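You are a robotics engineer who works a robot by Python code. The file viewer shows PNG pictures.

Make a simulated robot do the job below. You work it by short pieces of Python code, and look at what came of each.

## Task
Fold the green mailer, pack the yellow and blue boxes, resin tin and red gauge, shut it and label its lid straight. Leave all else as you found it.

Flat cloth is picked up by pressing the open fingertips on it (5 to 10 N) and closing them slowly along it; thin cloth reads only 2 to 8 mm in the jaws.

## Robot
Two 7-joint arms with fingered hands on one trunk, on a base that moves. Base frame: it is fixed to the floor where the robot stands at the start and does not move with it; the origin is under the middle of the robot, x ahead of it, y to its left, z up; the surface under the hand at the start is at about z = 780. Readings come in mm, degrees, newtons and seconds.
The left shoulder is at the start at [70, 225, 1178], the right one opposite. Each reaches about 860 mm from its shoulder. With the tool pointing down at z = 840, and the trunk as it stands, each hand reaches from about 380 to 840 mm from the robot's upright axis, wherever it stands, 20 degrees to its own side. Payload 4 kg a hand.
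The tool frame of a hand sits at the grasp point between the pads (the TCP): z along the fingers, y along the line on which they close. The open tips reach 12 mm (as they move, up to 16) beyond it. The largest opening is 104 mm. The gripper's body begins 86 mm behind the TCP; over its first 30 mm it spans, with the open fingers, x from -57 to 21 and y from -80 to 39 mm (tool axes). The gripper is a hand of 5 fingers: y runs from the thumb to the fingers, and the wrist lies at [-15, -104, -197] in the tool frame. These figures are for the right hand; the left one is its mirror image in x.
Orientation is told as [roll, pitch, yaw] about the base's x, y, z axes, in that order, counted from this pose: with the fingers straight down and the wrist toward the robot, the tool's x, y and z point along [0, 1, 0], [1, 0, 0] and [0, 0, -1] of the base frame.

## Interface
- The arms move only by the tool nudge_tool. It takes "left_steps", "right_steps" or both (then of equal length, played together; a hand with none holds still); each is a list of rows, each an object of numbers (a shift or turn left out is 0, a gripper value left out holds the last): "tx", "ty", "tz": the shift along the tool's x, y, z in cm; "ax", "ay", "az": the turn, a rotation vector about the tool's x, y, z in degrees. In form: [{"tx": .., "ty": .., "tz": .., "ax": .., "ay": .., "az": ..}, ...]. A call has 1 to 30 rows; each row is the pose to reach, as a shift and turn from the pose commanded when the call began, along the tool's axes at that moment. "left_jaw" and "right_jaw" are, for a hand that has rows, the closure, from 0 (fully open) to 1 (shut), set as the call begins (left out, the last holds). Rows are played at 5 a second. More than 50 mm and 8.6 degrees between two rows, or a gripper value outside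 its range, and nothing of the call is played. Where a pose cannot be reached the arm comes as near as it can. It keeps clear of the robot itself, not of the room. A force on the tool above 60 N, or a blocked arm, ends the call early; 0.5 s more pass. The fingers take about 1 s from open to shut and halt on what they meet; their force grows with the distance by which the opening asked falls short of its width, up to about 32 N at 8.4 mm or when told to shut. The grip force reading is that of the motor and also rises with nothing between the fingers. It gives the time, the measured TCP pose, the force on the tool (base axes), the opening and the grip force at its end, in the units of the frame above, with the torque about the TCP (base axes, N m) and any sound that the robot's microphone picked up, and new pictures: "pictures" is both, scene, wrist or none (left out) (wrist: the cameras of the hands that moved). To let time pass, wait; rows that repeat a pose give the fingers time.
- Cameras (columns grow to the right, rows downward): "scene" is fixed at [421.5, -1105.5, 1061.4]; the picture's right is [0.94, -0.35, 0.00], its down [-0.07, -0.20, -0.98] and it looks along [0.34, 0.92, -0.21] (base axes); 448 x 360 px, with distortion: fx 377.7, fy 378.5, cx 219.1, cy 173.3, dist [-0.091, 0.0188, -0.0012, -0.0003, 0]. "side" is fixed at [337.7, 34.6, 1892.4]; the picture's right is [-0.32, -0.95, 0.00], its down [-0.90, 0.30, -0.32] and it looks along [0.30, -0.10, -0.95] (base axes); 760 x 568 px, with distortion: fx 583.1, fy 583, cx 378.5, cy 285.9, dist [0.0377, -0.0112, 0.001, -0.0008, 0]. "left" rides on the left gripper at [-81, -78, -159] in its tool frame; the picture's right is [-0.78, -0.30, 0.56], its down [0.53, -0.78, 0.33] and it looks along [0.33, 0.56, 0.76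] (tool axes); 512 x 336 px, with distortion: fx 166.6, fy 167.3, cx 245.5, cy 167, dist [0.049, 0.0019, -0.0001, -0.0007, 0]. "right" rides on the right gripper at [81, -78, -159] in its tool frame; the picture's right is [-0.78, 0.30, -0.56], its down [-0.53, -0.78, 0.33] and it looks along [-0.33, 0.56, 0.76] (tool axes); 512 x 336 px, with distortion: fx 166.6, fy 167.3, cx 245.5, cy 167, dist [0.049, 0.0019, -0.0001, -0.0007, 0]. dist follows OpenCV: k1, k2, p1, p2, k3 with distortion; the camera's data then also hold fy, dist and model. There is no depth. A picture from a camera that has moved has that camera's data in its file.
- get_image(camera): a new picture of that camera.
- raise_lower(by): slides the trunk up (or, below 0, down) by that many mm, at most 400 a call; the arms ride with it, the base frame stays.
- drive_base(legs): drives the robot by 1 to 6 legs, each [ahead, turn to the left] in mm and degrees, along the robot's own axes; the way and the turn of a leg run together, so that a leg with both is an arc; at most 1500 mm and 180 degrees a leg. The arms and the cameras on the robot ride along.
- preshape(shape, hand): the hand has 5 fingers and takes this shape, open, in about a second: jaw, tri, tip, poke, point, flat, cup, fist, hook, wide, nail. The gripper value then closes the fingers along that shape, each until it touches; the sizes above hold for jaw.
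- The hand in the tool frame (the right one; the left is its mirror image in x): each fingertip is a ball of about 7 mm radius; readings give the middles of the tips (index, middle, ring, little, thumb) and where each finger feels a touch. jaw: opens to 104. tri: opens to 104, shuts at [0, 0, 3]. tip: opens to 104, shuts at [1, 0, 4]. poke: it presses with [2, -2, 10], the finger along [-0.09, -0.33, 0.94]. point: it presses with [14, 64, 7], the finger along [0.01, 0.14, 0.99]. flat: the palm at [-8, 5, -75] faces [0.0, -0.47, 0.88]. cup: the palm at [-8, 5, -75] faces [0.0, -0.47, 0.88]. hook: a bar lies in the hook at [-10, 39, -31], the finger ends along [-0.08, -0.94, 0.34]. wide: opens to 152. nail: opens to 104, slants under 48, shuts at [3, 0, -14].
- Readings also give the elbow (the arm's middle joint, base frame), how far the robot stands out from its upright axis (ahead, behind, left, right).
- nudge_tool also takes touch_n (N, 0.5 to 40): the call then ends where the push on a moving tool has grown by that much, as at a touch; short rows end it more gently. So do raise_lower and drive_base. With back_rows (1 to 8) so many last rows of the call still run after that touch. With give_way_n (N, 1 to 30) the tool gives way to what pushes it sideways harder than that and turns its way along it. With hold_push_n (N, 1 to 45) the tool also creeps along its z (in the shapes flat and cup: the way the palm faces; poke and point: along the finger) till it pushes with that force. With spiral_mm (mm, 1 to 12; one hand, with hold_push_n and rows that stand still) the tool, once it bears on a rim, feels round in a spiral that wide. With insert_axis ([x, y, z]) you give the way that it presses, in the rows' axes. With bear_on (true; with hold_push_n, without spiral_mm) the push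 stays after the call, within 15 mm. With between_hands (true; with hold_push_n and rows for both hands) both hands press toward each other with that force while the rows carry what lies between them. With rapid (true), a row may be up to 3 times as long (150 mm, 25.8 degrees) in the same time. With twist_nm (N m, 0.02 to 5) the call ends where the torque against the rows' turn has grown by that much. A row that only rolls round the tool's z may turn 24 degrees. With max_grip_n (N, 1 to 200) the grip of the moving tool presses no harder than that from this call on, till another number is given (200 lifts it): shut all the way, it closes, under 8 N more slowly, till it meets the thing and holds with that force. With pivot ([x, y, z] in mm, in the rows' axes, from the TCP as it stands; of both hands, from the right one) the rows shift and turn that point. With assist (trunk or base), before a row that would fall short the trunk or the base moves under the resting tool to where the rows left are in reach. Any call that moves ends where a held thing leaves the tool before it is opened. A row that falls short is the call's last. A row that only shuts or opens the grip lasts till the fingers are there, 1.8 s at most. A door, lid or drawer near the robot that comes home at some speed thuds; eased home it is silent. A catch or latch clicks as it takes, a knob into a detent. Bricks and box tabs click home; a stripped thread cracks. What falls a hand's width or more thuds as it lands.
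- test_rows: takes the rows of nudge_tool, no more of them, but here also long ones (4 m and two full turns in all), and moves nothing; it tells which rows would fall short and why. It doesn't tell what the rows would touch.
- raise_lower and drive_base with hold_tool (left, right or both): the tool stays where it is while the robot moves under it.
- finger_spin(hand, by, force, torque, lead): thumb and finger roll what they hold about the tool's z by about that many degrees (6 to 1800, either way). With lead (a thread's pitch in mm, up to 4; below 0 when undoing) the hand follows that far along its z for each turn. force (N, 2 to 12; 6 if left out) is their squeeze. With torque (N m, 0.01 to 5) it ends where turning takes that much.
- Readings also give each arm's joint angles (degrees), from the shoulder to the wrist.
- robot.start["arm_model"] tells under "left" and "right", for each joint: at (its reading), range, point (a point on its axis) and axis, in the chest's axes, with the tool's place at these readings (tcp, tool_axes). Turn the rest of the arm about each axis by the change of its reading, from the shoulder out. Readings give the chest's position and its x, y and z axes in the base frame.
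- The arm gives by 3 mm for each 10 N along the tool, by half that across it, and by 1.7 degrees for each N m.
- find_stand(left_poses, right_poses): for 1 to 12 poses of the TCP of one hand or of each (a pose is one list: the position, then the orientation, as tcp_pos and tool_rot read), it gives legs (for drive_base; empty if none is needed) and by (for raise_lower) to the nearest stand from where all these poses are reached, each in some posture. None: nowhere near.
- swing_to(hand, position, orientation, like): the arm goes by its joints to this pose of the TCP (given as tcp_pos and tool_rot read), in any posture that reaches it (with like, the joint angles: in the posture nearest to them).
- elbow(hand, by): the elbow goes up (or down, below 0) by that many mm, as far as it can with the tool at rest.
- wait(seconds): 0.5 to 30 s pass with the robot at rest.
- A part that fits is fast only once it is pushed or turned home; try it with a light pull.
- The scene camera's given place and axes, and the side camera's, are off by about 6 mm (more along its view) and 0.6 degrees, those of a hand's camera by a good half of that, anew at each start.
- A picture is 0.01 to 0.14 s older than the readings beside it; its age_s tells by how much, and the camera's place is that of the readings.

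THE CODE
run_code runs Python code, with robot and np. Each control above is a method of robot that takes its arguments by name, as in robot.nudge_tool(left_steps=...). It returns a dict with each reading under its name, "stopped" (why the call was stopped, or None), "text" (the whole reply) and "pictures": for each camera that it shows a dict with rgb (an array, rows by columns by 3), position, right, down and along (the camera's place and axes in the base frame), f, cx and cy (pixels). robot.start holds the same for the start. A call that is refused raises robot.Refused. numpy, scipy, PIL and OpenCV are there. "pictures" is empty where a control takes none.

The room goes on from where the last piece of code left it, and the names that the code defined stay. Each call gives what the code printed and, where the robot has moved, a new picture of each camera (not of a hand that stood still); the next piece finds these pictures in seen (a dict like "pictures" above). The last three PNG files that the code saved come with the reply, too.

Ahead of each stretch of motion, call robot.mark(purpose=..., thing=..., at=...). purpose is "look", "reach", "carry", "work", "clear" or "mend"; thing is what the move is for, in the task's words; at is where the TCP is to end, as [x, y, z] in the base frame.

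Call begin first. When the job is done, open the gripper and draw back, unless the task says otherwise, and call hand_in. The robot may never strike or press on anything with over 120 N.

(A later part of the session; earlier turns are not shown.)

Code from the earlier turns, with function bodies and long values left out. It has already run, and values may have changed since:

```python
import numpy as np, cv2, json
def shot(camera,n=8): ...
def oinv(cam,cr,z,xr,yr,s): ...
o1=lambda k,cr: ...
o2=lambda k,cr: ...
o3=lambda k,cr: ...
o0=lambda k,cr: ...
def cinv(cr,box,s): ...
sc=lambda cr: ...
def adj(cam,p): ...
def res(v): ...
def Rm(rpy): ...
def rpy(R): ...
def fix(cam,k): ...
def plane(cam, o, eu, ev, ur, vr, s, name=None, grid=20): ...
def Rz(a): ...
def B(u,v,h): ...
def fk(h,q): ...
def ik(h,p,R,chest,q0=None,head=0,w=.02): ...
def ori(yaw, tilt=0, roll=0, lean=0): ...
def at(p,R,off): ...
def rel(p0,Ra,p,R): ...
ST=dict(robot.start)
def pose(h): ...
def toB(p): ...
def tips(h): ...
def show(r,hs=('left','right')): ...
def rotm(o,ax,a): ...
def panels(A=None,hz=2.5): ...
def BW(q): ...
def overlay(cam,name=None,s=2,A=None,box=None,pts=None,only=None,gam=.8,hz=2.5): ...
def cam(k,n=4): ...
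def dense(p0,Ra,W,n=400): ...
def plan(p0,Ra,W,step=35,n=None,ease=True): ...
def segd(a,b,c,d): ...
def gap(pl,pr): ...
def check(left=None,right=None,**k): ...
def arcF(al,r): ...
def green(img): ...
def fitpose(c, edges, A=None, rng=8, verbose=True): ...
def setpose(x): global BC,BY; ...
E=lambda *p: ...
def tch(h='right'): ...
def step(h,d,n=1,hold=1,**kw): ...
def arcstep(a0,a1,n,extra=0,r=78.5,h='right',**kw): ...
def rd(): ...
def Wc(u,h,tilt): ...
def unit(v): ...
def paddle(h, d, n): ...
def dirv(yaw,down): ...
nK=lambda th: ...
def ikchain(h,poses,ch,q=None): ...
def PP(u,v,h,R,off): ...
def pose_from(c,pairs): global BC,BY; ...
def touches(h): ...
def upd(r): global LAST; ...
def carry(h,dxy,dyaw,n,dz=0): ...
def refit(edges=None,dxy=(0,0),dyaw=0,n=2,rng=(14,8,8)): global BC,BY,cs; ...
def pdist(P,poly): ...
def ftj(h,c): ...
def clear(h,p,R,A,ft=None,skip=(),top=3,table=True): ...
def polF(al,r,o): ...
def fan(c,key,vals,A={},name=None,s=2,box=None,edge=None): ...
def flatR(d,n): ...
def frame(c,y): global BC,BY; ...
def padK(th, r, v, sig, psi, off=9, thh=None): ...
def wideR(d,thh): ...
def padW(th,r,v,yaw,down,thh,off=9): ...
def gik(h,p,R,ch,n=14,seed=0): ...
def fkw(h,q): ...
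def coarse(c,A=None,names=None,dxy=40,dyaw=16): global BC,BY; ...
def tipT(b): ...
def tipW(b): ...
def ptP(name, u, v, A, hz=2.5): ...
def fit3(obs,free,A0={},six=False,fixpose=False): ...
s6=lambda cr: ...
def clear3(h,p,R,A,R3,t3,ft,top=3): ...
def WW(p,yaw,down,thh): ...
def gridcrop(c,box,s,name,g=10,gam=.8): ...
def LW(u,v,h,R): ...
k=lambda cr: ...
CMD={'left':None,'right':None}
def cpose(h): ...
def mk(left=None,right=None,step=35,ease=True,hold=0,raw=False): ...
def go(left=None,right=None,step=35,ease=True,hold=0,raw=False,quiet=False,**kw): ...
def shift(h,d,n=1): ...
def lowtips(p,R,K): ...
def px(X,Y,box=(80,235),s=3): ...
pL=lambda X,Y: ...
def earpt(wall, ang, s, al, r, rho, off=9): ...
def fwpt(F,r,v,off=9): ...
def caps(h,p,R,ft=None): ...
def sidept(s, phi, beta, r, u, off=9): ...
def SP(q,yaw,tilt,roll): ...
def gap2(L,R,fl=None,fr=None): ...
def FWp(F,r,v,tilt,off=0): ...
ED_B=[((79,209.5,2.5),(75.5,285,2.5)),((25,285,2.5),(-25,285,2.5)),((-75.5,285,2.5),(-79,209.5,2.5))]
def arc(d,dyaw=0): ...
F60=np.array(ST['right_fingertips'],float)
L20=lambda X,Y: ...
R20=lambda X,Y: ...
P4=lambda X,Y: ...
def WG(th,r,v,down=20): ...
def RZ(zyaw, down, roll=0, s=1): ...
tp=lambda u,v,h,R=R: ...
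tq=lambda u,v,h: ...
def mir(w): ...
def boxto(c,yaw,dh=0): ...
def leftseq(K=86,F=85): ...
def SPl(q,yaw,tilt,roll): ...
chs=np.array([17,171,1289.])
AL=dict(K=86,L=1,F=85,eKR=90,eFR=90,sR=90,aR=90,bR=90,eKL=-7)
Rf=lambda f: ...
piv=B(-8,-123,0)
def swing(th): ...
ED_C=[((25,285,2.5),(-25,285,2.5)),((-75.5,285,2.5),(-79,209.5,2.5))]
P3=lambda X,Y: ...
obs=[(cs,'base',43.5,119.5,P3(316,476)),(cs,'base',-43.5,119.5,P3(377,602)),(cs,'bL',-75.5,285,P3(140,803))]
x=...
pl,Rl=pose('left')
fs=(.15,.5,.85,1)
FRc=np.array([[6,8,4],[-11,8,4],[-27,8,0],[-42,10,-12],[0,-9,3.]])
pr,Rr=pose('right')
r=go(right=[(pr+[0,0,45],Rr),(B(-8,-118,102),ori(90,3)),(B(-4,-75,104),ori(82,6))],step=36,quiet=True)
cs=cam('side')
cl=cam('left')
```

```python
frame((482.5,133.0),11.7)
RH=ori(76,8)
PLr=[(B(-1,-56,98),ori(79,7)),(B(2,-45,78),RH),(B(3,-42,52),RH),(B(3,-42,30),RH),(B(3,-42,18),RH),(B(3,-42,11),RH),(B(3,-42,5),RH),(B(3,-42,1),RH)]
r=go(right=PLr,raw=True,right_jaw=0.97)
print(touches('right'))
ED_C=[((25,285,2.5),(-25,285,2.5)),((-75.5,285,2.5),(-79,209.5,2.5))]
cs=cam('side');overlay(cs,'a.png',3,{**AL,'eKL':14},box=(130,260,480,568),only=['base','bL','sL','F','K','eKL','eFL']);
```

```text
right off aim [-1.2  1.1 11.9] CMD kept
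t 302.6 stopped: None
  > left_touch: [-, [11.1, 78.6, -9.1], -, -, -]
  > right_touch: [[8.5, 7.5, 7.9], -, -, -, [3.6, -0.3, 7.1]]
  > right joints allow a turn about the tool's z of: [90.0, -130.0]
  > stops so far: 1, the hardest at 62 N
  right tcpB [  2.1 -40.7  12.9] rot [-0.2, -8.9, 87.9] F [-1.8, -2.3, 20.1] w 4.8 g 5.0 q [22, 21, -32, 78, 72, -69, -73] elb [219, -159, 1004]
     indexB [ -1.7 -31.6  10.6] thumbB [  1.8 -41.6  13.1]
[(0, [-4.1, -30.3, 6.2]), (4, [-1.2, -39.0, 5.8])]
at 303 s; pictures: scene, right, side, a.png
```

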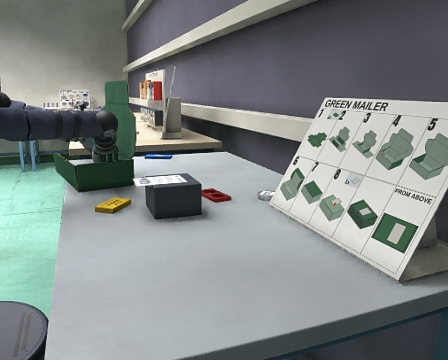

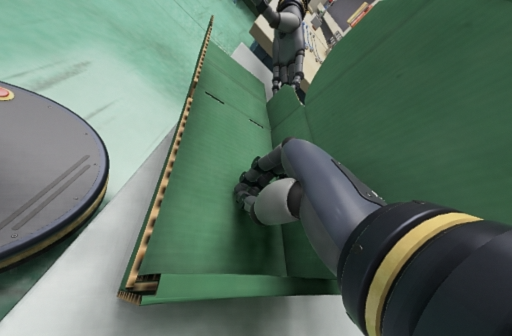

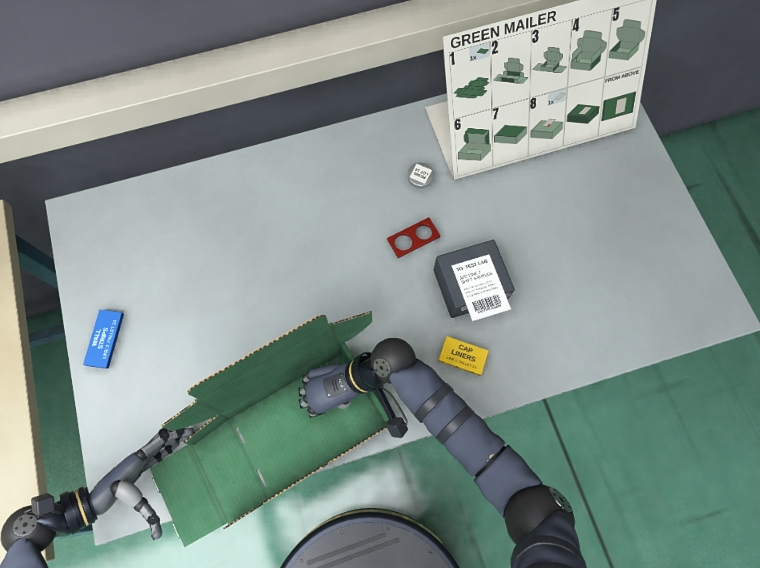

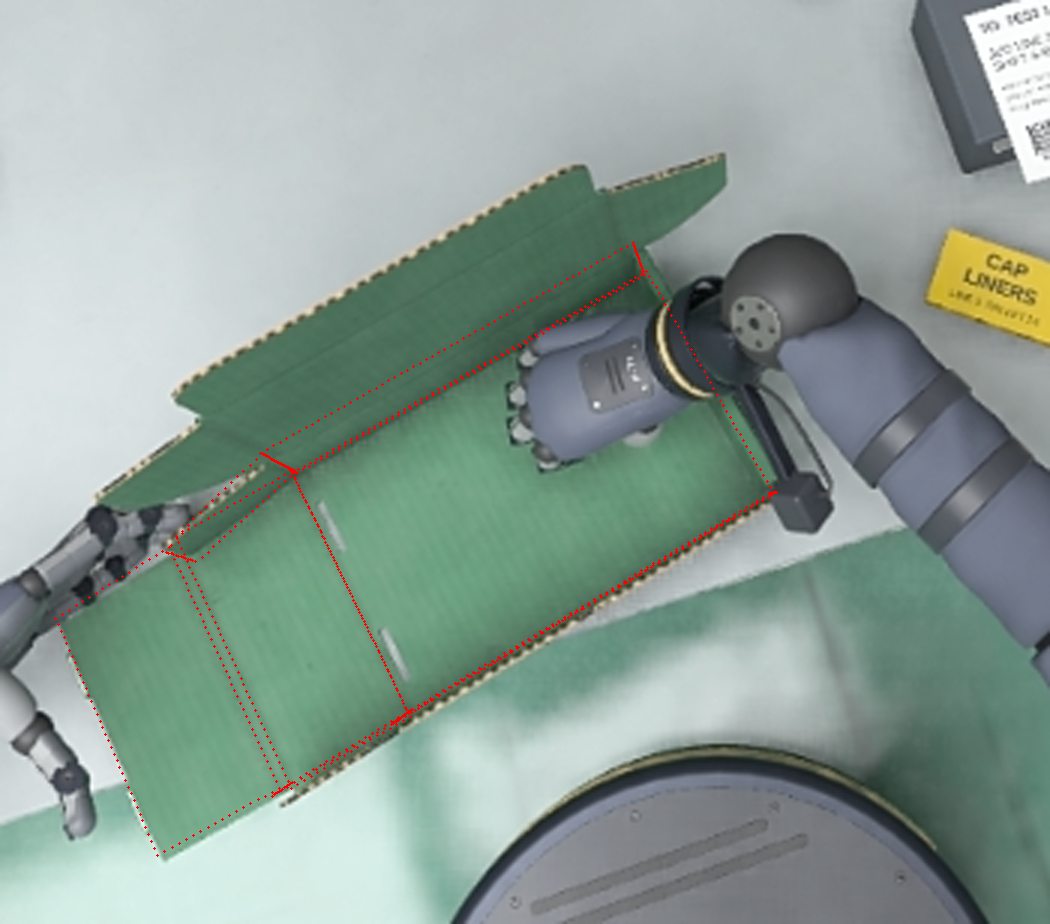

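```python
FWL=np.array(ST['left_fingertips'],float);AL.update(K=88,F=84,L=2)
EPK=[(30,45,59,87,21,86),(60,45,57,84,20,86),(90,44,56,78,20,86),(120,44,56,72,20,86),(146,44,56,68,20,86)]
WK=[mir(WW(B(*earpt('K',88,-1,al,r,rho)),yw,dn,th)) for al,r,rho,yw,dn,th in EPK]
for x,w in zip(EPK,WK): print('K',x[0],toB(w[0]+w[1]@FWL[1]).round(0),clear('left',*w,{**AL,'eKL':x[0]},ft=FWL,top=5),gap2(w,pose('right'),FWL,None)[0])
robot.mark(purpose='work',thing='green mailer left back ear',at=WK[-1][0].round().tolist())
r=go(left=WK,step=24,hold=14)
print(touches('left'),ST['right_force'])
cs=cam('side');cr=cam('right')
overlay(cs,'a.png',3,{**AL,'eKL':144},box=(130,260,480,568),only=['base','bL','sL','F','K','eKL','eFL'])
overlay(cr,'b.png',4,{**AL,'eKL':144},box=(170,0,370,200),only=['eKL']);
```

```text
K 30 [ 61. 178.  48.] [(-1.8, 'f0b', 'eKL'), (-0.4, 'f1b', 'eKL'), (5.6, 'f2b', 'eKL'), (12.2, 'f3b', 'bL'), (12.4, 'f3b', 'aL')] 168.5
K 60 [ 38. 159.  49.] [(-3.2, 'f0b', 'eKL'), (-0.7, 'f1b', 'eKL'), (7.9, 'f2b', 'eKL'), (12.6, 'f3b', 'sL'), (14.9, 'f3b', 'aL')] 146.1
K 90 [ 27. 132.  48.] [(-3.8, 'f0b', 'eKL'), (-0.9, 'f1b', 'eKL'), (8.3, 'f2b', 'eKL'), (12.4, 'f3b', 'sL'), (14.9, 'f3b', 'table')] 118.1
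K 120 [ 30. 103.  48.] [(-3.4, 'f0b', 'eKL'), (-1.0, 'f1b', 'eKL'), (6.8, 'f2b', 'eKL'), (12.7, 'f3b', 'sL'), (14.6, 'thumb', 'eFL')] 89.3
K 146 [44. 82. 48.] [(-2.1, 'f0b', 'eKL'), (-1.0, 'f1b', 'eKL'), (4.0, 'f2b', 'eKL'), (8.8, 'thumb', 'eFL'), (9.2, 'f0a', 'eKL')] 70.9
left off aim [-0.2 -0.5  1. ] 
t 308.1 stopped: None
  > left_touch: [-, [9.1, 94.0, -31.6], -, -, -]
  > right_touch: [[8.7, 7.7, 9.5], [-8.1, 4.9, 10.4], -, -, [3.8, -2.5, 7.7]]
  > left joints allow a turn about the tool's z of: [110.0, -190.0]
  > stops so far: 1, the hardest at 62 N
  left tcpB [-36.7  97.4  71.4] rot [-73.0, 11.5, -10.3] F [-1.3, 0.7, 0.2] w 151.6 g 0.0 q [-5, 23, -18, 93, 90, -46, 7] elb [81, 519, 981]
     indexB [44.7 77.7 65.4] thumbB [-107.   141.2   92.2]
[(1, [61.1, 93.3, 53.2])] [0.0, -1.1, 19.4]
at 308 s; pictures: scene, left, side, a.png, b.png
```

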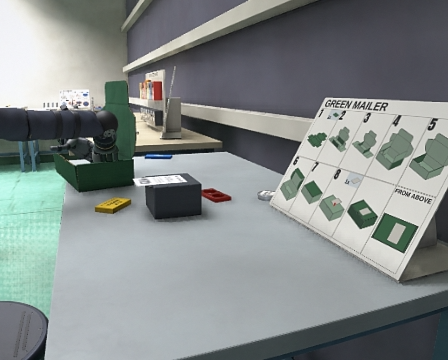

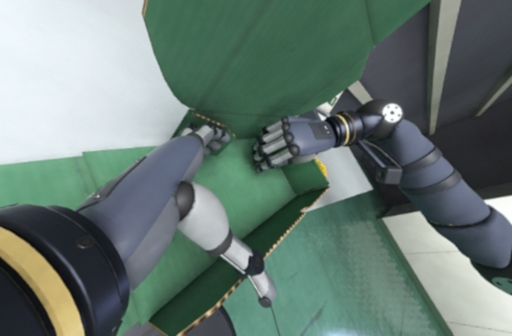

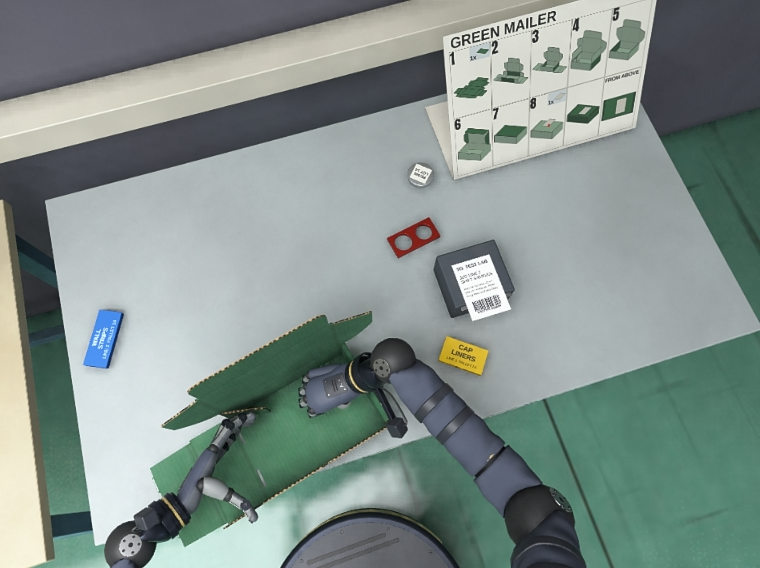

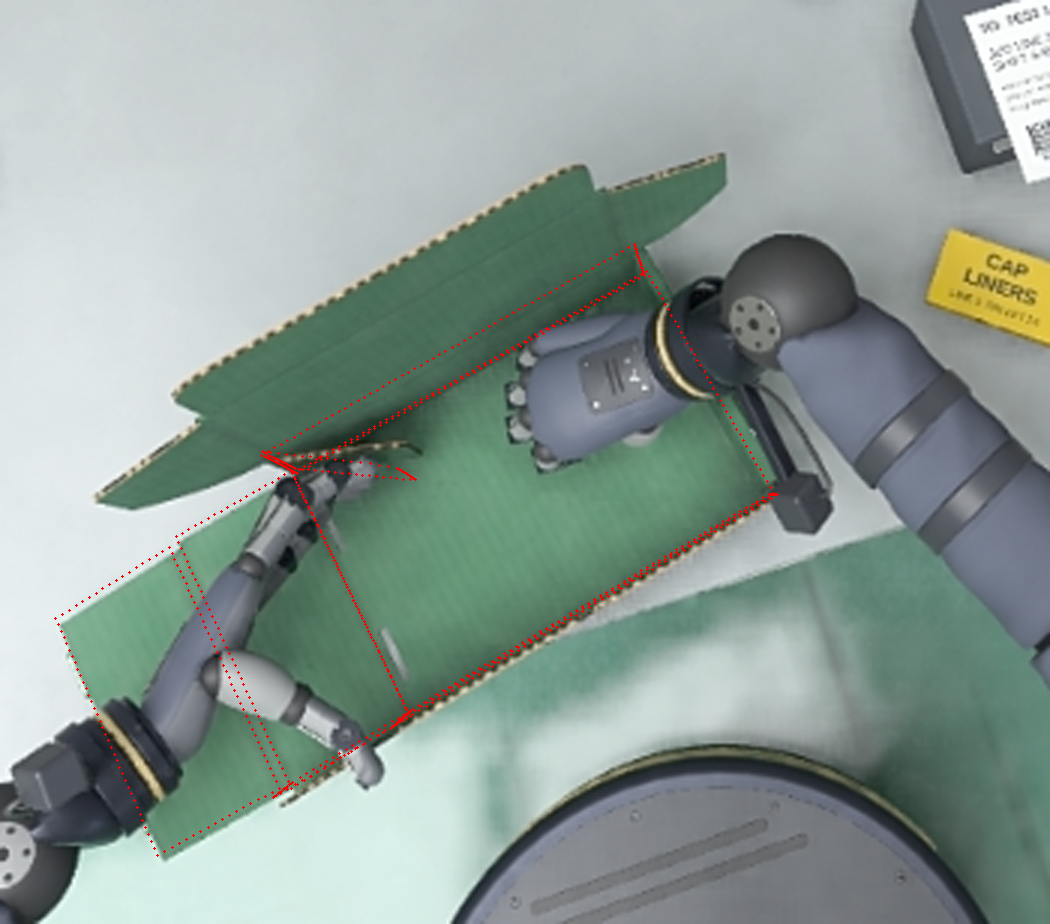

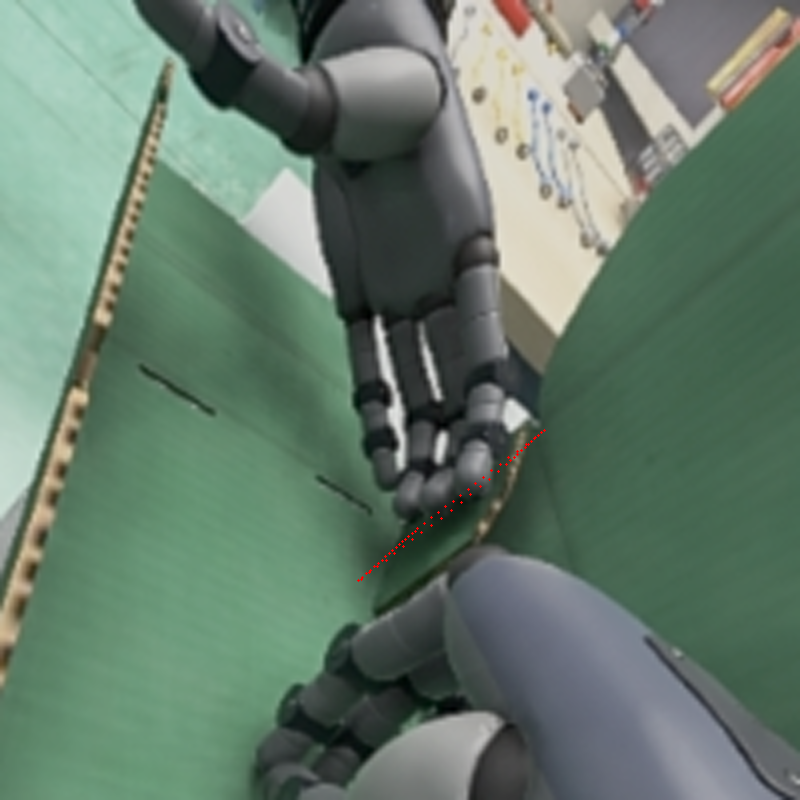

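```python
def WL(q,yw,dn,th): return mir(WW(B(q[0],-q[1],q[2]),yw,dn,th))
WA=[mir(WW(B(*earpt('K',88,-1,116,45,56,12)),72,20,86)),WL((14,150,54),72,20,88),WL((-35,215,60),70,20,90),WL((-95,228,56),66,19,94),WL((-113,196,47),62,18,96)]
EPF=[(-12,44,55,62,18,96),(15,44,56,66,18,96),(50,44,56,78,18,96),(90,43,56,88,18,96),(120,43,56,94,18,96),(146,43,56,98,18,96)]
WF=[mir(WW(B(*earpt('F',84,-1,al,r,rho)),yw,dn,th)) for al,r,rho,yw,dn,th in EPF]
PL=check(left=WA+WF[:1],step=32)
for w in PL['left']: print(toB(w[0]+w[1]@FWL[1]).round(0),clear('left',*w,{**AL,'eKL':95},ft=FWL,top=3))
for x,w in zip(EPF,WF): print('F',x[0],toB(w[0]+w[1]@FWL[1]).round(0),clear('left',*w,{**AL,'eKL':90,'eFL':max(x[0],0)},ft=FWL,top=6))
```

```text
rows 11 hand gap (77.0, 'f0b', 'f1a')
every row is in reach
left fingertips at the last pose, as now bent (base frame): [[343.0, 278.0, 841.0], [344.0, 283.0, 824.0], [344.0, 294.0, 810.0], [340.0, 318.0, 802.0], [178.0, 301.0, 842.0]]
[37. 92. 49.] [(-9.1, 'f1b', 'eKL'), (-9.0, 'f2b', 'eKL'), (-6.5, 'f0b', 'eKL')]
[ 25. 116.  50.] [(-8.5, 'f0b', 'eKL'), (-7.2, 'f1b', 'eKL'), (-2.1, 'f2b', 'eKL')]
[ 17. 144.  54.] [(13.8, 'f0b', 'eKL'), (16.7, 'f1b', 'eKL'), (19.2, 'f3b', 'sL')]
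[  4. 171.  57.] [(22.1, 'f3b', 'aL'), (22.2, 'f3b', 'sL'), (22.4, 'f3b', 'bL')]
[-11. 196.  59.] [(24.5, 'f3b', 'bL'), (27.1, 'f3b', 'table'), (30.7, 'f3b', 'aL')]
[-34. 214.  61.] [(26.5, 'f3b', 'bL'), (29.1, 'f3b', 'table'), (36.5, 'f2b', 'bL')]
[-61. 221.  61.] [(23.9, 'f1b', 'eFL'), (24.9, 'f0b', 'eFL'), (27.2, 'f3b', 'bL')]
[-89. 227.  58.] [(17.3, 'f1b', 'eFL'), (17.6, 'f0b', 'eFL'), (25.8, 'f3b', 'bL')]
[-106.  213.   52.] [(14.5, 'f1b', 'eFL'), (15.4, 'f0b', 'eFL'), (20.9, 'f2b', 'eFL')]
[-112.  188.   46.] [(12.7, 'f1b', 'eFL'), (15.2, 'f2b', 'eFL'), (16.7, 'f0b', 'eFL')]
[-105.  175.   44.] [(3.2, 'f1b', 'eFL'), (6.2, 'f2b', 'eFL'), (8.3, 'f1a', 'eFL')]
F -12 [-105.  175.   44.] [(3.2, 'f1b', 'eFL'), (6.2, 'f2b', 'eFL'), (8.3, 'f1a', 'eFL'), (8.4, 'f0b', 'eFL'), (12.8, 'f3b', 'eFL'), (15.6, 'f0a', 'eFL')]
F 15 [-80. 179.  47.] [(-2.3, 'f1b', 'eFL'), (-1.0, 'f0b', 'eFL'), (0.6, 'f2b', 'eFL'), (11.5, 'f3b', 'eFL'), (12.8, 'f1a', 'eFL'), (13.0, 'f3b', 'bL')]
F 50 [-48. 166.  50.] [(-2.7, 'f0b', 'eFL'), (-1.0, 'f1b', 'eFL'), (4.9, 'f2b', 'eFL'), (15.0, 'f3b', 'sL'), (15.4, 'f3b', 'aL'), (17.1, 'f3b', 'bL')]
F 90 [-30. 132.  51.] [(-3.3, 'f0b', 'eFL'), (-1.0, 'f1b', 'eFL'), (7.5, 'f2b', 'eFL'), (15.2, 'f3b', 'sL'), (17.8, 'f3b', 'table'), (24.1, 'f1b', 'eKL')]
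F 120 [-33. 103.  51.] [(-2.6, 'f0b', 'eFL'), (-0.8, 'f1b', 'eFL'), (2.6, 'f1a', 'eKL'), (4.3, 'f1b', 'eKL'), (7.6, 'f2b', 'eFL'), (8.0, 'f2b', 'eKL')]
F 146 [-47.  81.  49.] [(-1.5, 'f0b', 'eFL'), (-0.5, 'f1b', 'eFL'), (3.1, 'f3a', 'eKL'), (5.1, 'f3b', 'eKL'), (5.9, 'f2a', 'eKL'), (6.3, 'f2b', 'eFL')]
at 308 s; pictures: scene, side
```

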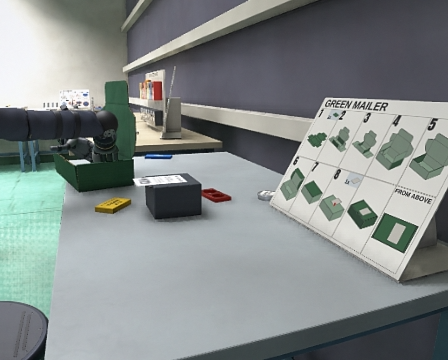

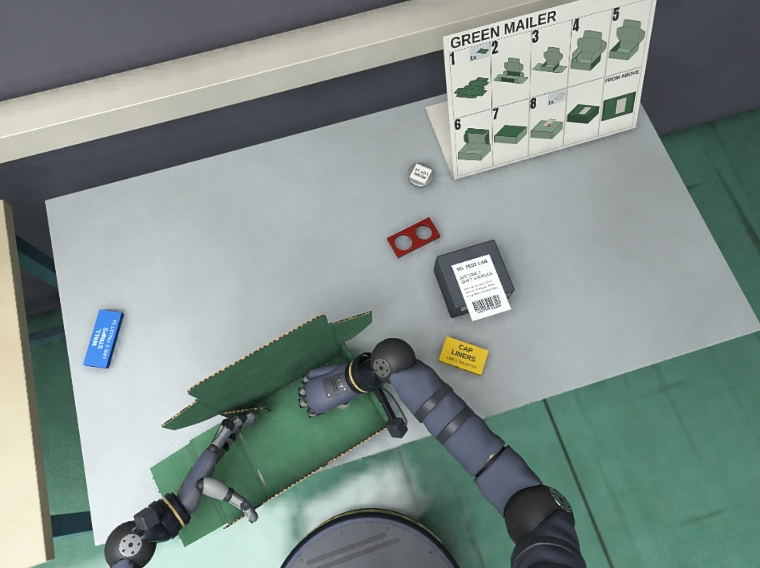

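```python
robot.mark(purpose='reach',thing='green mailer left front ear',at=WF[0][0].round().tolist())
r=go(left=WA+WF[:1],step=32)
cs=cam('side');cr=cam('right')
overlay(cs,'a.png',4,{**AL,'eKL':90},box=(140,350,340,568),only=['base','bL','sL','F','K','eKL','eFL'])
overlay(cr,'b.png',4,{**AL,'eKL':90},box=(170,0,370,200),only=['eKL']);
```

```text
left off aim [0.2 0.3 0.9] 
t 310.7 stopped: None
  > right_touch: [[8.2, 7.9, 9.8], [-6.9, 5.4, 11.4], -, -, [3.1, -3.5, 7.6]]
  > left joints allow a turn about the tool's z of: [160.0, -170.0]
  > stops so far: 1, the hardest at 62 N
  left tcpB [-189.3  187.4   52.7] rot [-66.7, 2.2, -7.0] F [-0.9, 0.6, -0.2] w 151.8 g 0.0 q [-40, 22, -3, 108, 101, -45, -26] elb [-89, 519, 1038]
     indexB [-107.4  171.3   61.5] thumbB [-264.3  227.3   61.6]
at 311 s; pictures: scene, left, side, a.png, b.png
```

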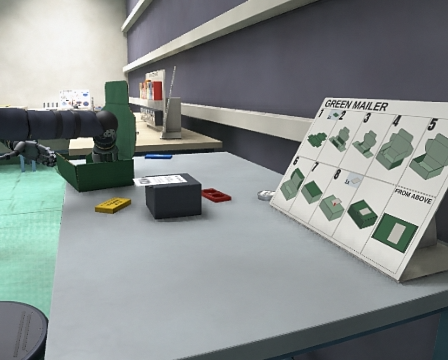

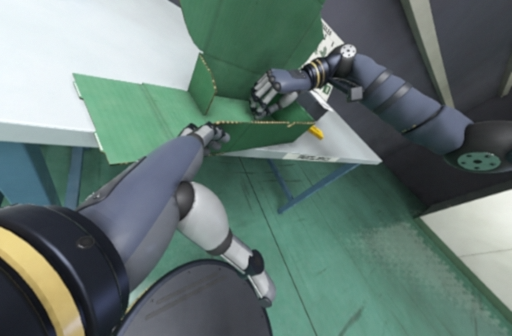

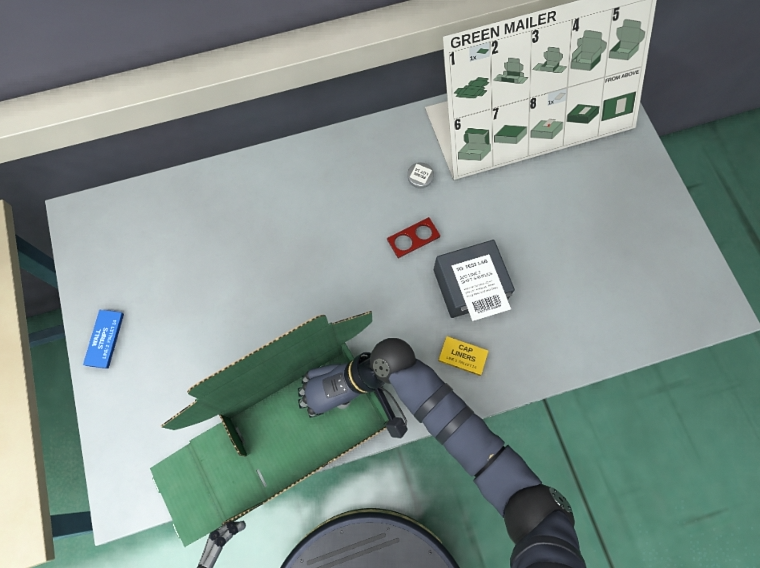

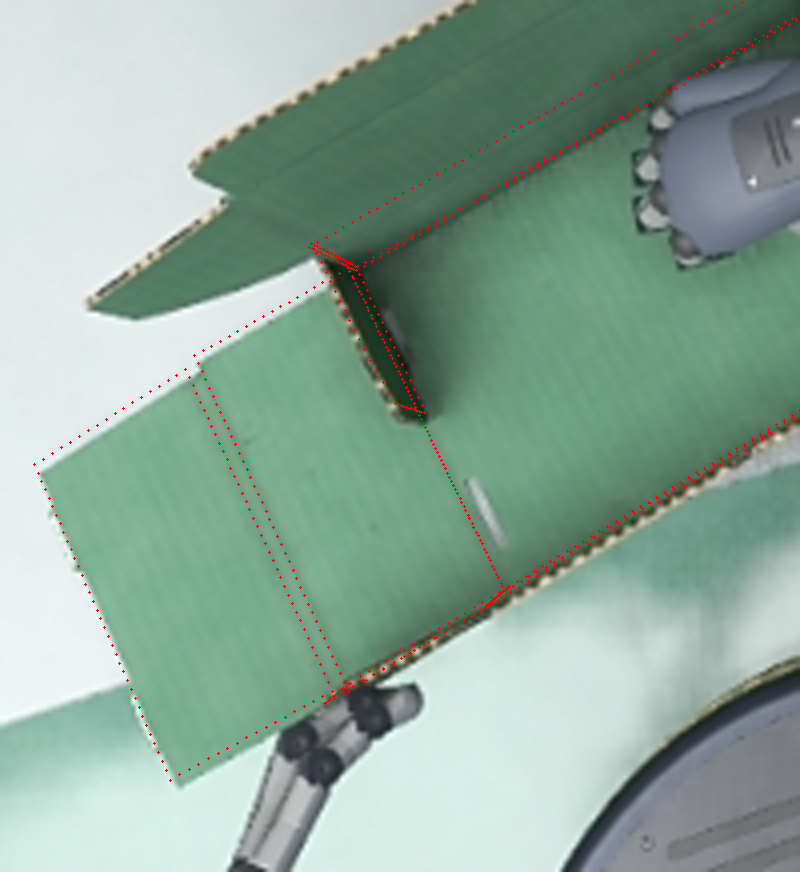

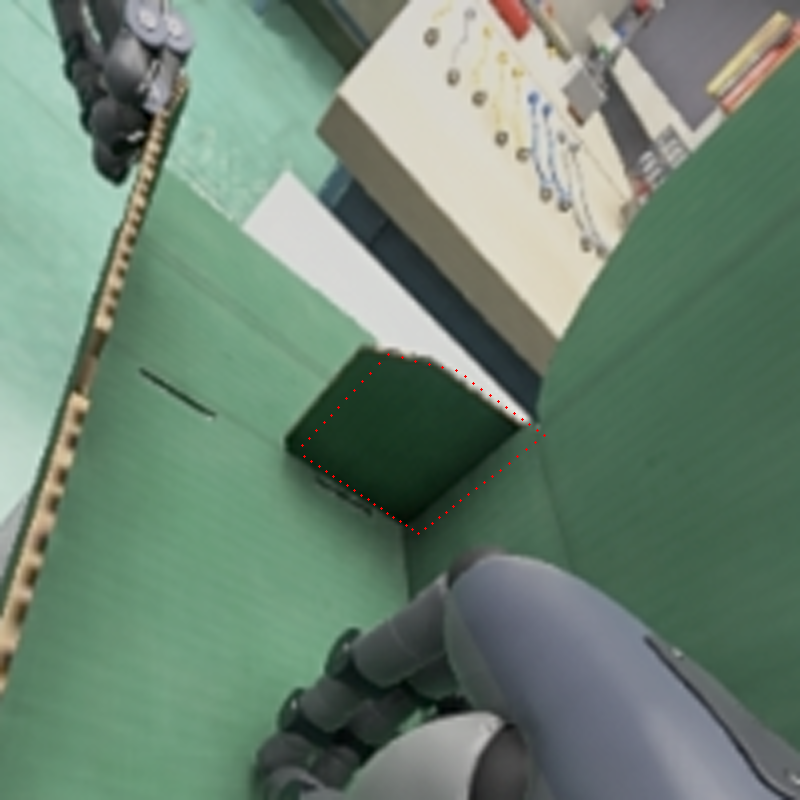

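```python
refit(ED_B,n=4,rng=(8,8,8))
EPF=[(15,44,56,66,18,96),(50,44,56,76,18,96),(90,43,56,84,18,96),(120,43,56,87,18,96),(150,43,56,89,18,96)]
WF=[mir(WW(B(*earpt('F',84,-1,al,r,rho)),yw,dn,th)) for al,r,rho,yw,dn,th in EPF]
for x,w in zip(EPF,WF): print('F',x[0],toB(w[0]+w[1]@FWL[1]).round(0),clear('left',*w,{**AL,'eKL':88,'eFL':max(x[0],0)},ft=FWL,top=6))
robot.mark(purpose='work',thing='green mailer left front ear',at=WF[-1][0].round().tolist())
r=go(left=WF,step=24,hold=15)
print(touches('left'),ST['right_force'])
cs=cam('side');cr=cam('right')
overlay(cs,'a.png',4,{**AL,'eKL':88,'eFL':150},box=(140,350,340,568),only=['base','bL','sL','F','K','eKL','eFL'])
overlay(cr,'b.png',4,{**AL,'eKL':88,'eFL':150},box=(150,0,350,200),only=['eKL','eFL']);
```

```text
du,dv [-3.21 -0.96] dyaw 0.19 n 21 rms 0.14
du,dv [-0.65 -0.04] dyaw -0.02 n 22 rms 0.26
du,dv [-0.15 -0.01] dyaw -0.03 n 22 rms 0.27
pose [478.8 131.2   0. ] 11.84 table edge u -55.9 -100.8
F 15 [-80. 179.  47.] [(-2.3, 'f1b', 'eFL'), (-1.0, 'f0b', 'eFL'), (0.6, 'f2b', 'eFL'), (11.5, 'f3b', 'eFL'), (12.8, 'f1a', 'eFL'), (13.0, 'f3b', 'bL')]
F 50 [-48. 166.  50.] [(-2.7, 'f0b', 'eFL'), (-1.0, 'f1b', 'eFL'), (5.0, 'f2b', 'eFL'), (15.2, 'f3b', 'sL'), (15.5, 'f3b', 'aL'), (17.2, 'f3b', 'bL')]
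F 90 [-30. 132.  51.] [(-3.5, 'f0b', 'eFL'), (-1.0, 'f1b', 'eFL'), (7.7, 'f2b', 'eFL'), (15.5, 'f3b', 'sL'), (18.1, 'f3b', 'table'), (23.6, 'f1b', 'eKL')]
F 120 [-33. 103.  51.] [(-2.9, 'f0b', 'eFL'), (-0.7, 'f1b', 'eFL'), (5.9, 'f1a', 'eKL'), (7.7, 'f1b', 'eKL'), (7.8, 'f2b', 'eFL'), (10.9, 'f2b', 'eKL')]
F 150 [-50.  79.  49.] [(-1.7, 'f0b', 'eFL'), (-0.4, 'f1b', 'eFL'), (5.9, 'f2b', 'eFL'), (11.1, 'f3a', 'eKL'), (13.0, 'f3b', 'base'), (13.1, 'f3b', 'eKL')]
left off aim [ 0.9 -0.8 -1.2] 
t 315.8 stopped: None
  > left_touch: [[-6.9, 80.5, -9.1], -, -, -, -]
  > right_touch: [[9.7, 8.0, 9.9], -, -, -, [3.9, -1.3, 6.4]]
  > left joints allow a turn about the tool's z of: [100.0, -210.0]
  > stops so far: 1, the hardest at 62 N
  left tcpB [-118.7  123.6   66.3] rot [-72.6, 8.5, -31.7] F [0.5, -0.1, 0.6] w 152.1 g 0.0 q [-6, 26, -20, 93, 97, -63, -8] elb [74, 538, 988]
     indexB [-50.1  75.2  64.8] thumbB [-168.8  190.8   82.9]
[(0, [-55.5, 72.6, 63.6])] [-0.2, 0.6, 18.5]
at 316 s; pictures: scene, left, side, a.png, b.png
```

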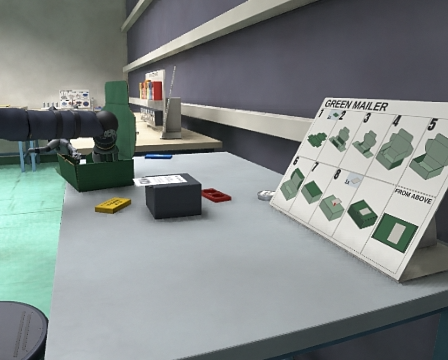

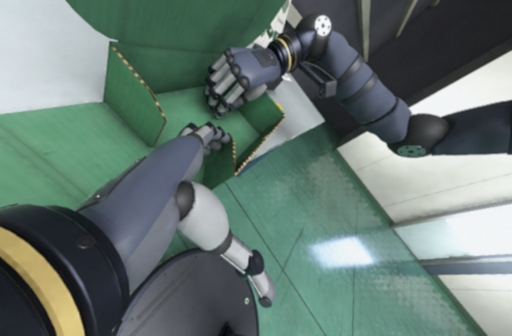

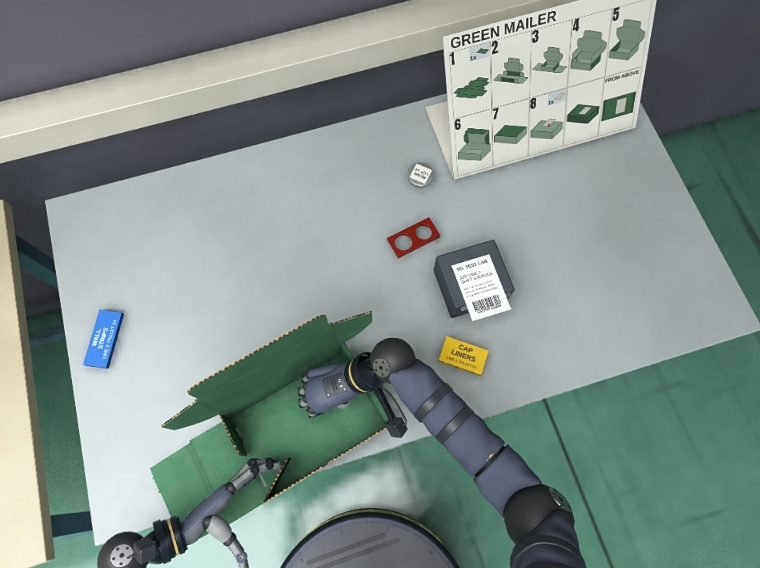

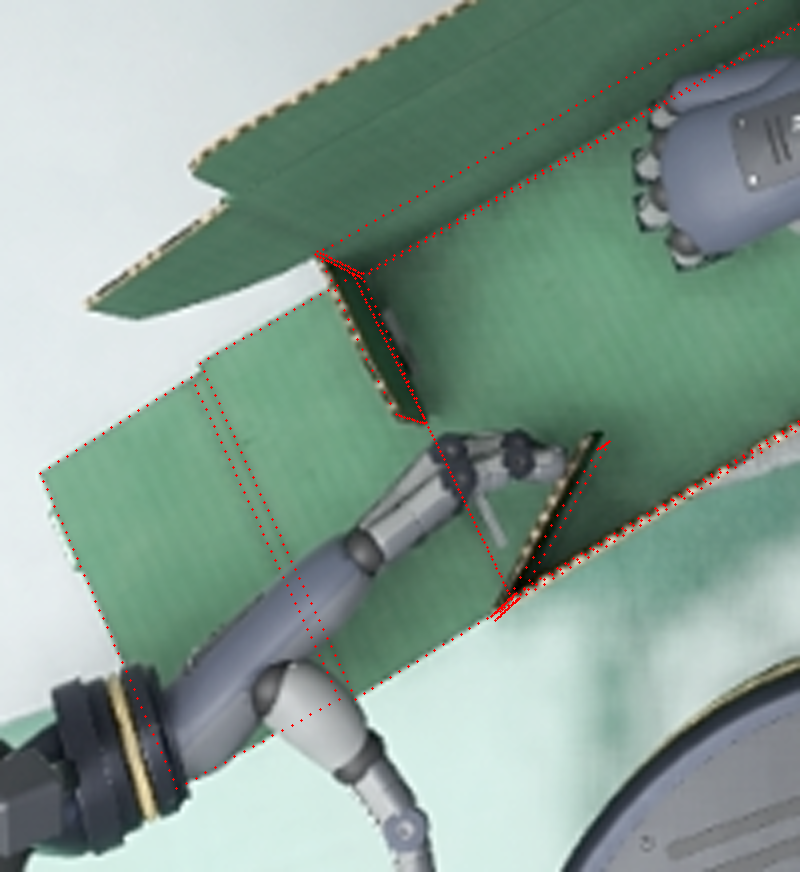

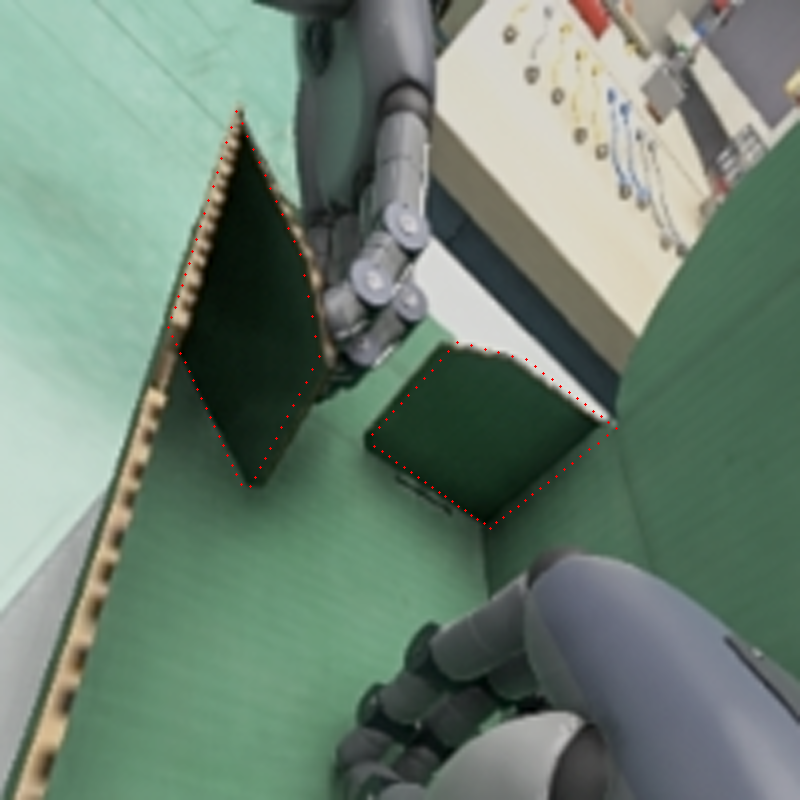

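```python
W0=[mir(WW(B(*earpt('F',84,-1,110,44,56)),86,18,96)),mir(WW(B(*earpt('F',84,-1,68,48,60)),80,16,96)),mir(WW(B(-52,-190,58),72,14,94))]
W1L=[mir(w) for w in [SP((-84,-232,72),92,82,88),SP((-112,-250,40),82,86,88),SP((-104,-254,-14),72,90,88),SP((-62,-254,-17),70,90,88)]]
SPL=[(8,None,130,-60,70,90,88),(28,None,134,-58,72,85,80),(50,None,138,-44,78,77,56),(72,None,140,-28,85,69,26),(89,None,140,-20,90,63,4),(90,25,56,-18,90,57,0),(90,50,55,-18,90,48,0),(90,72,54,-18,90,38,0),(90,92,52,-15,90,27,0),(90,104,55,-12,90,18,0)]
W2L=[mir(SP(sidept(-1,ph,be,r,u),yw,ti,ro)) for ph,be,r,u,yw,ti,ro in SPL]
F60L=F60*[-1,1,1]
A2={**AL,'eKL':88,'eFL':80}
PL=check(left=W0+W1L+W2L[:6],step=45)
PL0=plan(*cpose('left'),W0,35);PL1=plan(*W0[-1],W1L,35)
for w in PL0: print(toB(w[0]+w[1]@FWL[1]).round(0),clear('left',*w,A2,ft=FWL,top=3))
for i,w in enumerate(PL1):
    f=min(1,(i+.5)/4);ft=FWL+(F60L-FWL)*f
    print(toB(w[0]+w[1]@ft[0]).round(0),clear('left',*w,A2,ft=ft,top=3))
ikchain('left',list(enumerate(W1L+W2L)),np.array(LAST.get('chest position',chs)));
```

```text
rows 26 hand gap (88.9, 'f0b', 'f0a')
every row is in reach
left fingertips at the last pose, as now bent (base frame): [[440.0, 224.0, 969.0], [457.0, 225.0, 967.0], [473.0, 232.0, 970.0], [485.0, 255.0, 974.0], [426.0, 314.0, 829.0]]
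[-40.  90.  50.] [(-10.9, 'f1a', 'eFL'), (-8.9, 'f2a', 'eFL'), (-8.2, 'f3b', 'eFL')]
[-29. 119.  53.] [(-8.8, 'f2b', 'eFL'), (-8.6, 'f1b', 'eFL'), (-3.4, 'f0b', 'eFL')]
[-33. 150.  55.] [(5.5, 'f0b', 'eFL'), (7.5, 'f1b', 'eFL'), (15.6, 'f2b', 'eFL')]
[-43. 178.  58.] [(20.7, 'f3b', 'aL'), (20.7, 'f3b', 'bL'), (21.5, 'f3b', 'sL')]
[-52. 189.  59.] [(21.8, 'f3b', 'bL'), (24.2, 'f3b', 'aL'), (25.0, 'f3b', 'table')]
[-55. 196.  76.] [(22.0, 'f3b', 'bL'), (26.1, 'f3b', 'table'), (27.4, 'f3b', 'aL')]
[-61. 210.  77.] [(21.5, 'f3b', 'bL'), (26.9, 'f3a', 'bL'), (29.5, 'f3b', 'table')]
[-69. 222.  76.] [(20.0, 'f3b', 'bL'), (23.7, 'f3a', 'bL'), (30.5, 'f3a', 'table')]
[-79. 229.  74.] [(17.4, 'f3b', 'bL'), (19.8, 'f3a', 'bL'), (30.9, 'f2b', 'bL')]
[-90. 237.  67.] [(11.8, 'f3b', 'bL'), (12.4, 'f3a', 'bL'), (25.8, 'f2b', 'bL')]
[-111.  249.   46.] [(14.3, 'f2a', 'bL'), (15.8, 'f2b', 'bL'), (16.4, 'f3a', 'bL')]
[-111.  252.   16.] [(11.8, 'f1a', 'bL'), (13.1, 'f1b', 'bL'), (19.1, 'f2a', 'bL')]
[-105.  254.  -13.] [(17.2, 'f0a', 'bL'), (17.6, 'f0b', 'bL'), (24.9, 'f1a', 'bL')]
[-77. 254. -17.] [(5.8, 'f0b', 'bL'), (8.5, 'f0a', 'bL'), (23.4, 'f1b', 'bL')]
[-62. 254. -17.] [(6.0, 'f0b', 'bL'), (8.8, 'f0a', 'bL'), (19.9, 'f1a', 'table')]
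0 [-35.   8.  13.  96. 117. -58. -34.] 0.0 elbow [ -84.  447. 1009.] wrist [176. 517. 855.]
1 [-37.  -1.  18.  88. 123. -63. -46.] 0.0 elbow [ -96.  399. 1013.] wrist [118. 496. 809.]
2 [-29.  -6.  23.  69. 130. -68. -58.] 0.0 elbow [-55. 369. 991.] wrist [103. 463. 741.]
3 [-24.  -6.  23.  67. 130. -65. -57.] 0.0 elbow [-30. 371. 980.] wrist [141. 464. 738.]
4 [-28.  -6.  22.  76. 128. -61. -53.] 0.0 elbow [-50. 367. 988.] wrist [143. 466. 765.]
5 [-32.  -7.  21.  88. 124. -58. -54.] 0.0 elbow [-70. 366. 999.] wrist [152. 472. 810.]
6 [-27.  -2.  20.  90. 121. -66. -68.] 0.0 elbow [-44. 390. 984.] wrist [206. 495. 833.]
7 [-14.   5.  15.  86. 116. -78. -85.] 0.0 elbow [ 25. 430. 965.] wrist [305. 513. 857.]
8 [ -2.   9.   8.  80. 110. -87. -98.] 0.0 elbow [ 94. 451. 962.] wrist [391. 502. 886.]
9 [ -1.   9.   4.  84. 104. -84. -96.] 0.0 elbow [103. 449. 962.] wrist [408. 478. 910.]
10 [ -1.   9.   0.  89.  94. -78. -90.] 0.0 elbow [104. 450. 962.] wrist [413. 455. 936.]
11 [  0.  10.  -4.  94.  84. -75. -83.] 0.0 elbow [108. 454. 963.] wrist [418. 434. 960.]
12 [  2.  11.  -8.  97.  72. -75. -74.] 0.0 elbow [119. 459. 965.] wrist [425. 412. 985.]
13 [  5.  12. -12.  99.  62. -76. -66.] 0.0 elbow [133. 459. 966.] wrist [ 433.  389. 1005.]
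at 316 s; pictures: scene, side
```

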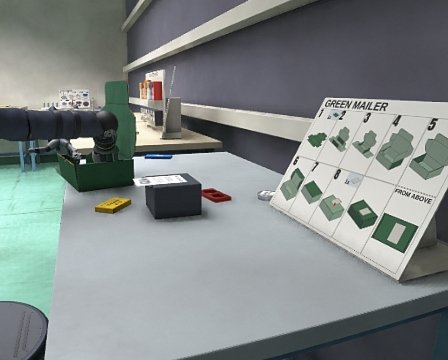

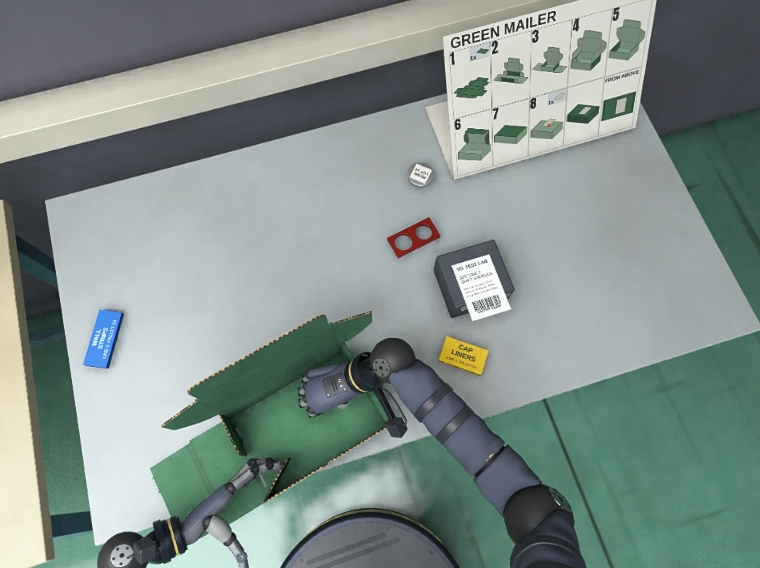

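```python
robot.mark(purpose='reach',thing='green mailer left side wall',at=W1L[-1][0].round().tolist())
r=go(left=W0,step=35,quiet=True)
r=go(left=W1L,step=35,left_jaw=0.605)
print(ST['left_fingertips'])
cs=cam('side');cr=cam('right');cl=cam('left')
overlay(cs,'a.png',4,A2,box=(140,350,340,568),only=['base','bL','sL','F','K','eKL','eFL'])
overlay(cr,'b.png',4,A2,box=(150,0,350,200),only=['eKL','eFL']);
```

```text
left off aim [ 1.4 -1.7  2. ] 
t 319.9 stopped: None
  > right_touch: [[8.9, 8.3, 9.5], -, -, -, [3.5, -1.1, 8.2]]
  > left joints allow a turn about the tool's z of: [50.0, -210.0]
  > stops so far: 1, the hardest at 62 N
  left tcpB [-96.1 243.1 -21.4] rot [-90.3, -2.0, 32.1] F [0.3, -0.1, -0.8] w 59.9 g 0.0 q [-26, -1, 14, 67, 140, -61, -62] elb [-37, 395, 985]
     indexB [-60.  252.  -13.6] thumbB [-131.2  227.1  -22.2]
[[-6.5, 37.2, 4.2], [11.3, 37.2, 3.5], [28.1, 37.9, 0.3], [42.6, 39.8, -12.0], [-0.5, -38.4, 2.9]]
at 320 s; pictures: scene, left, side, a.png, b.png
```

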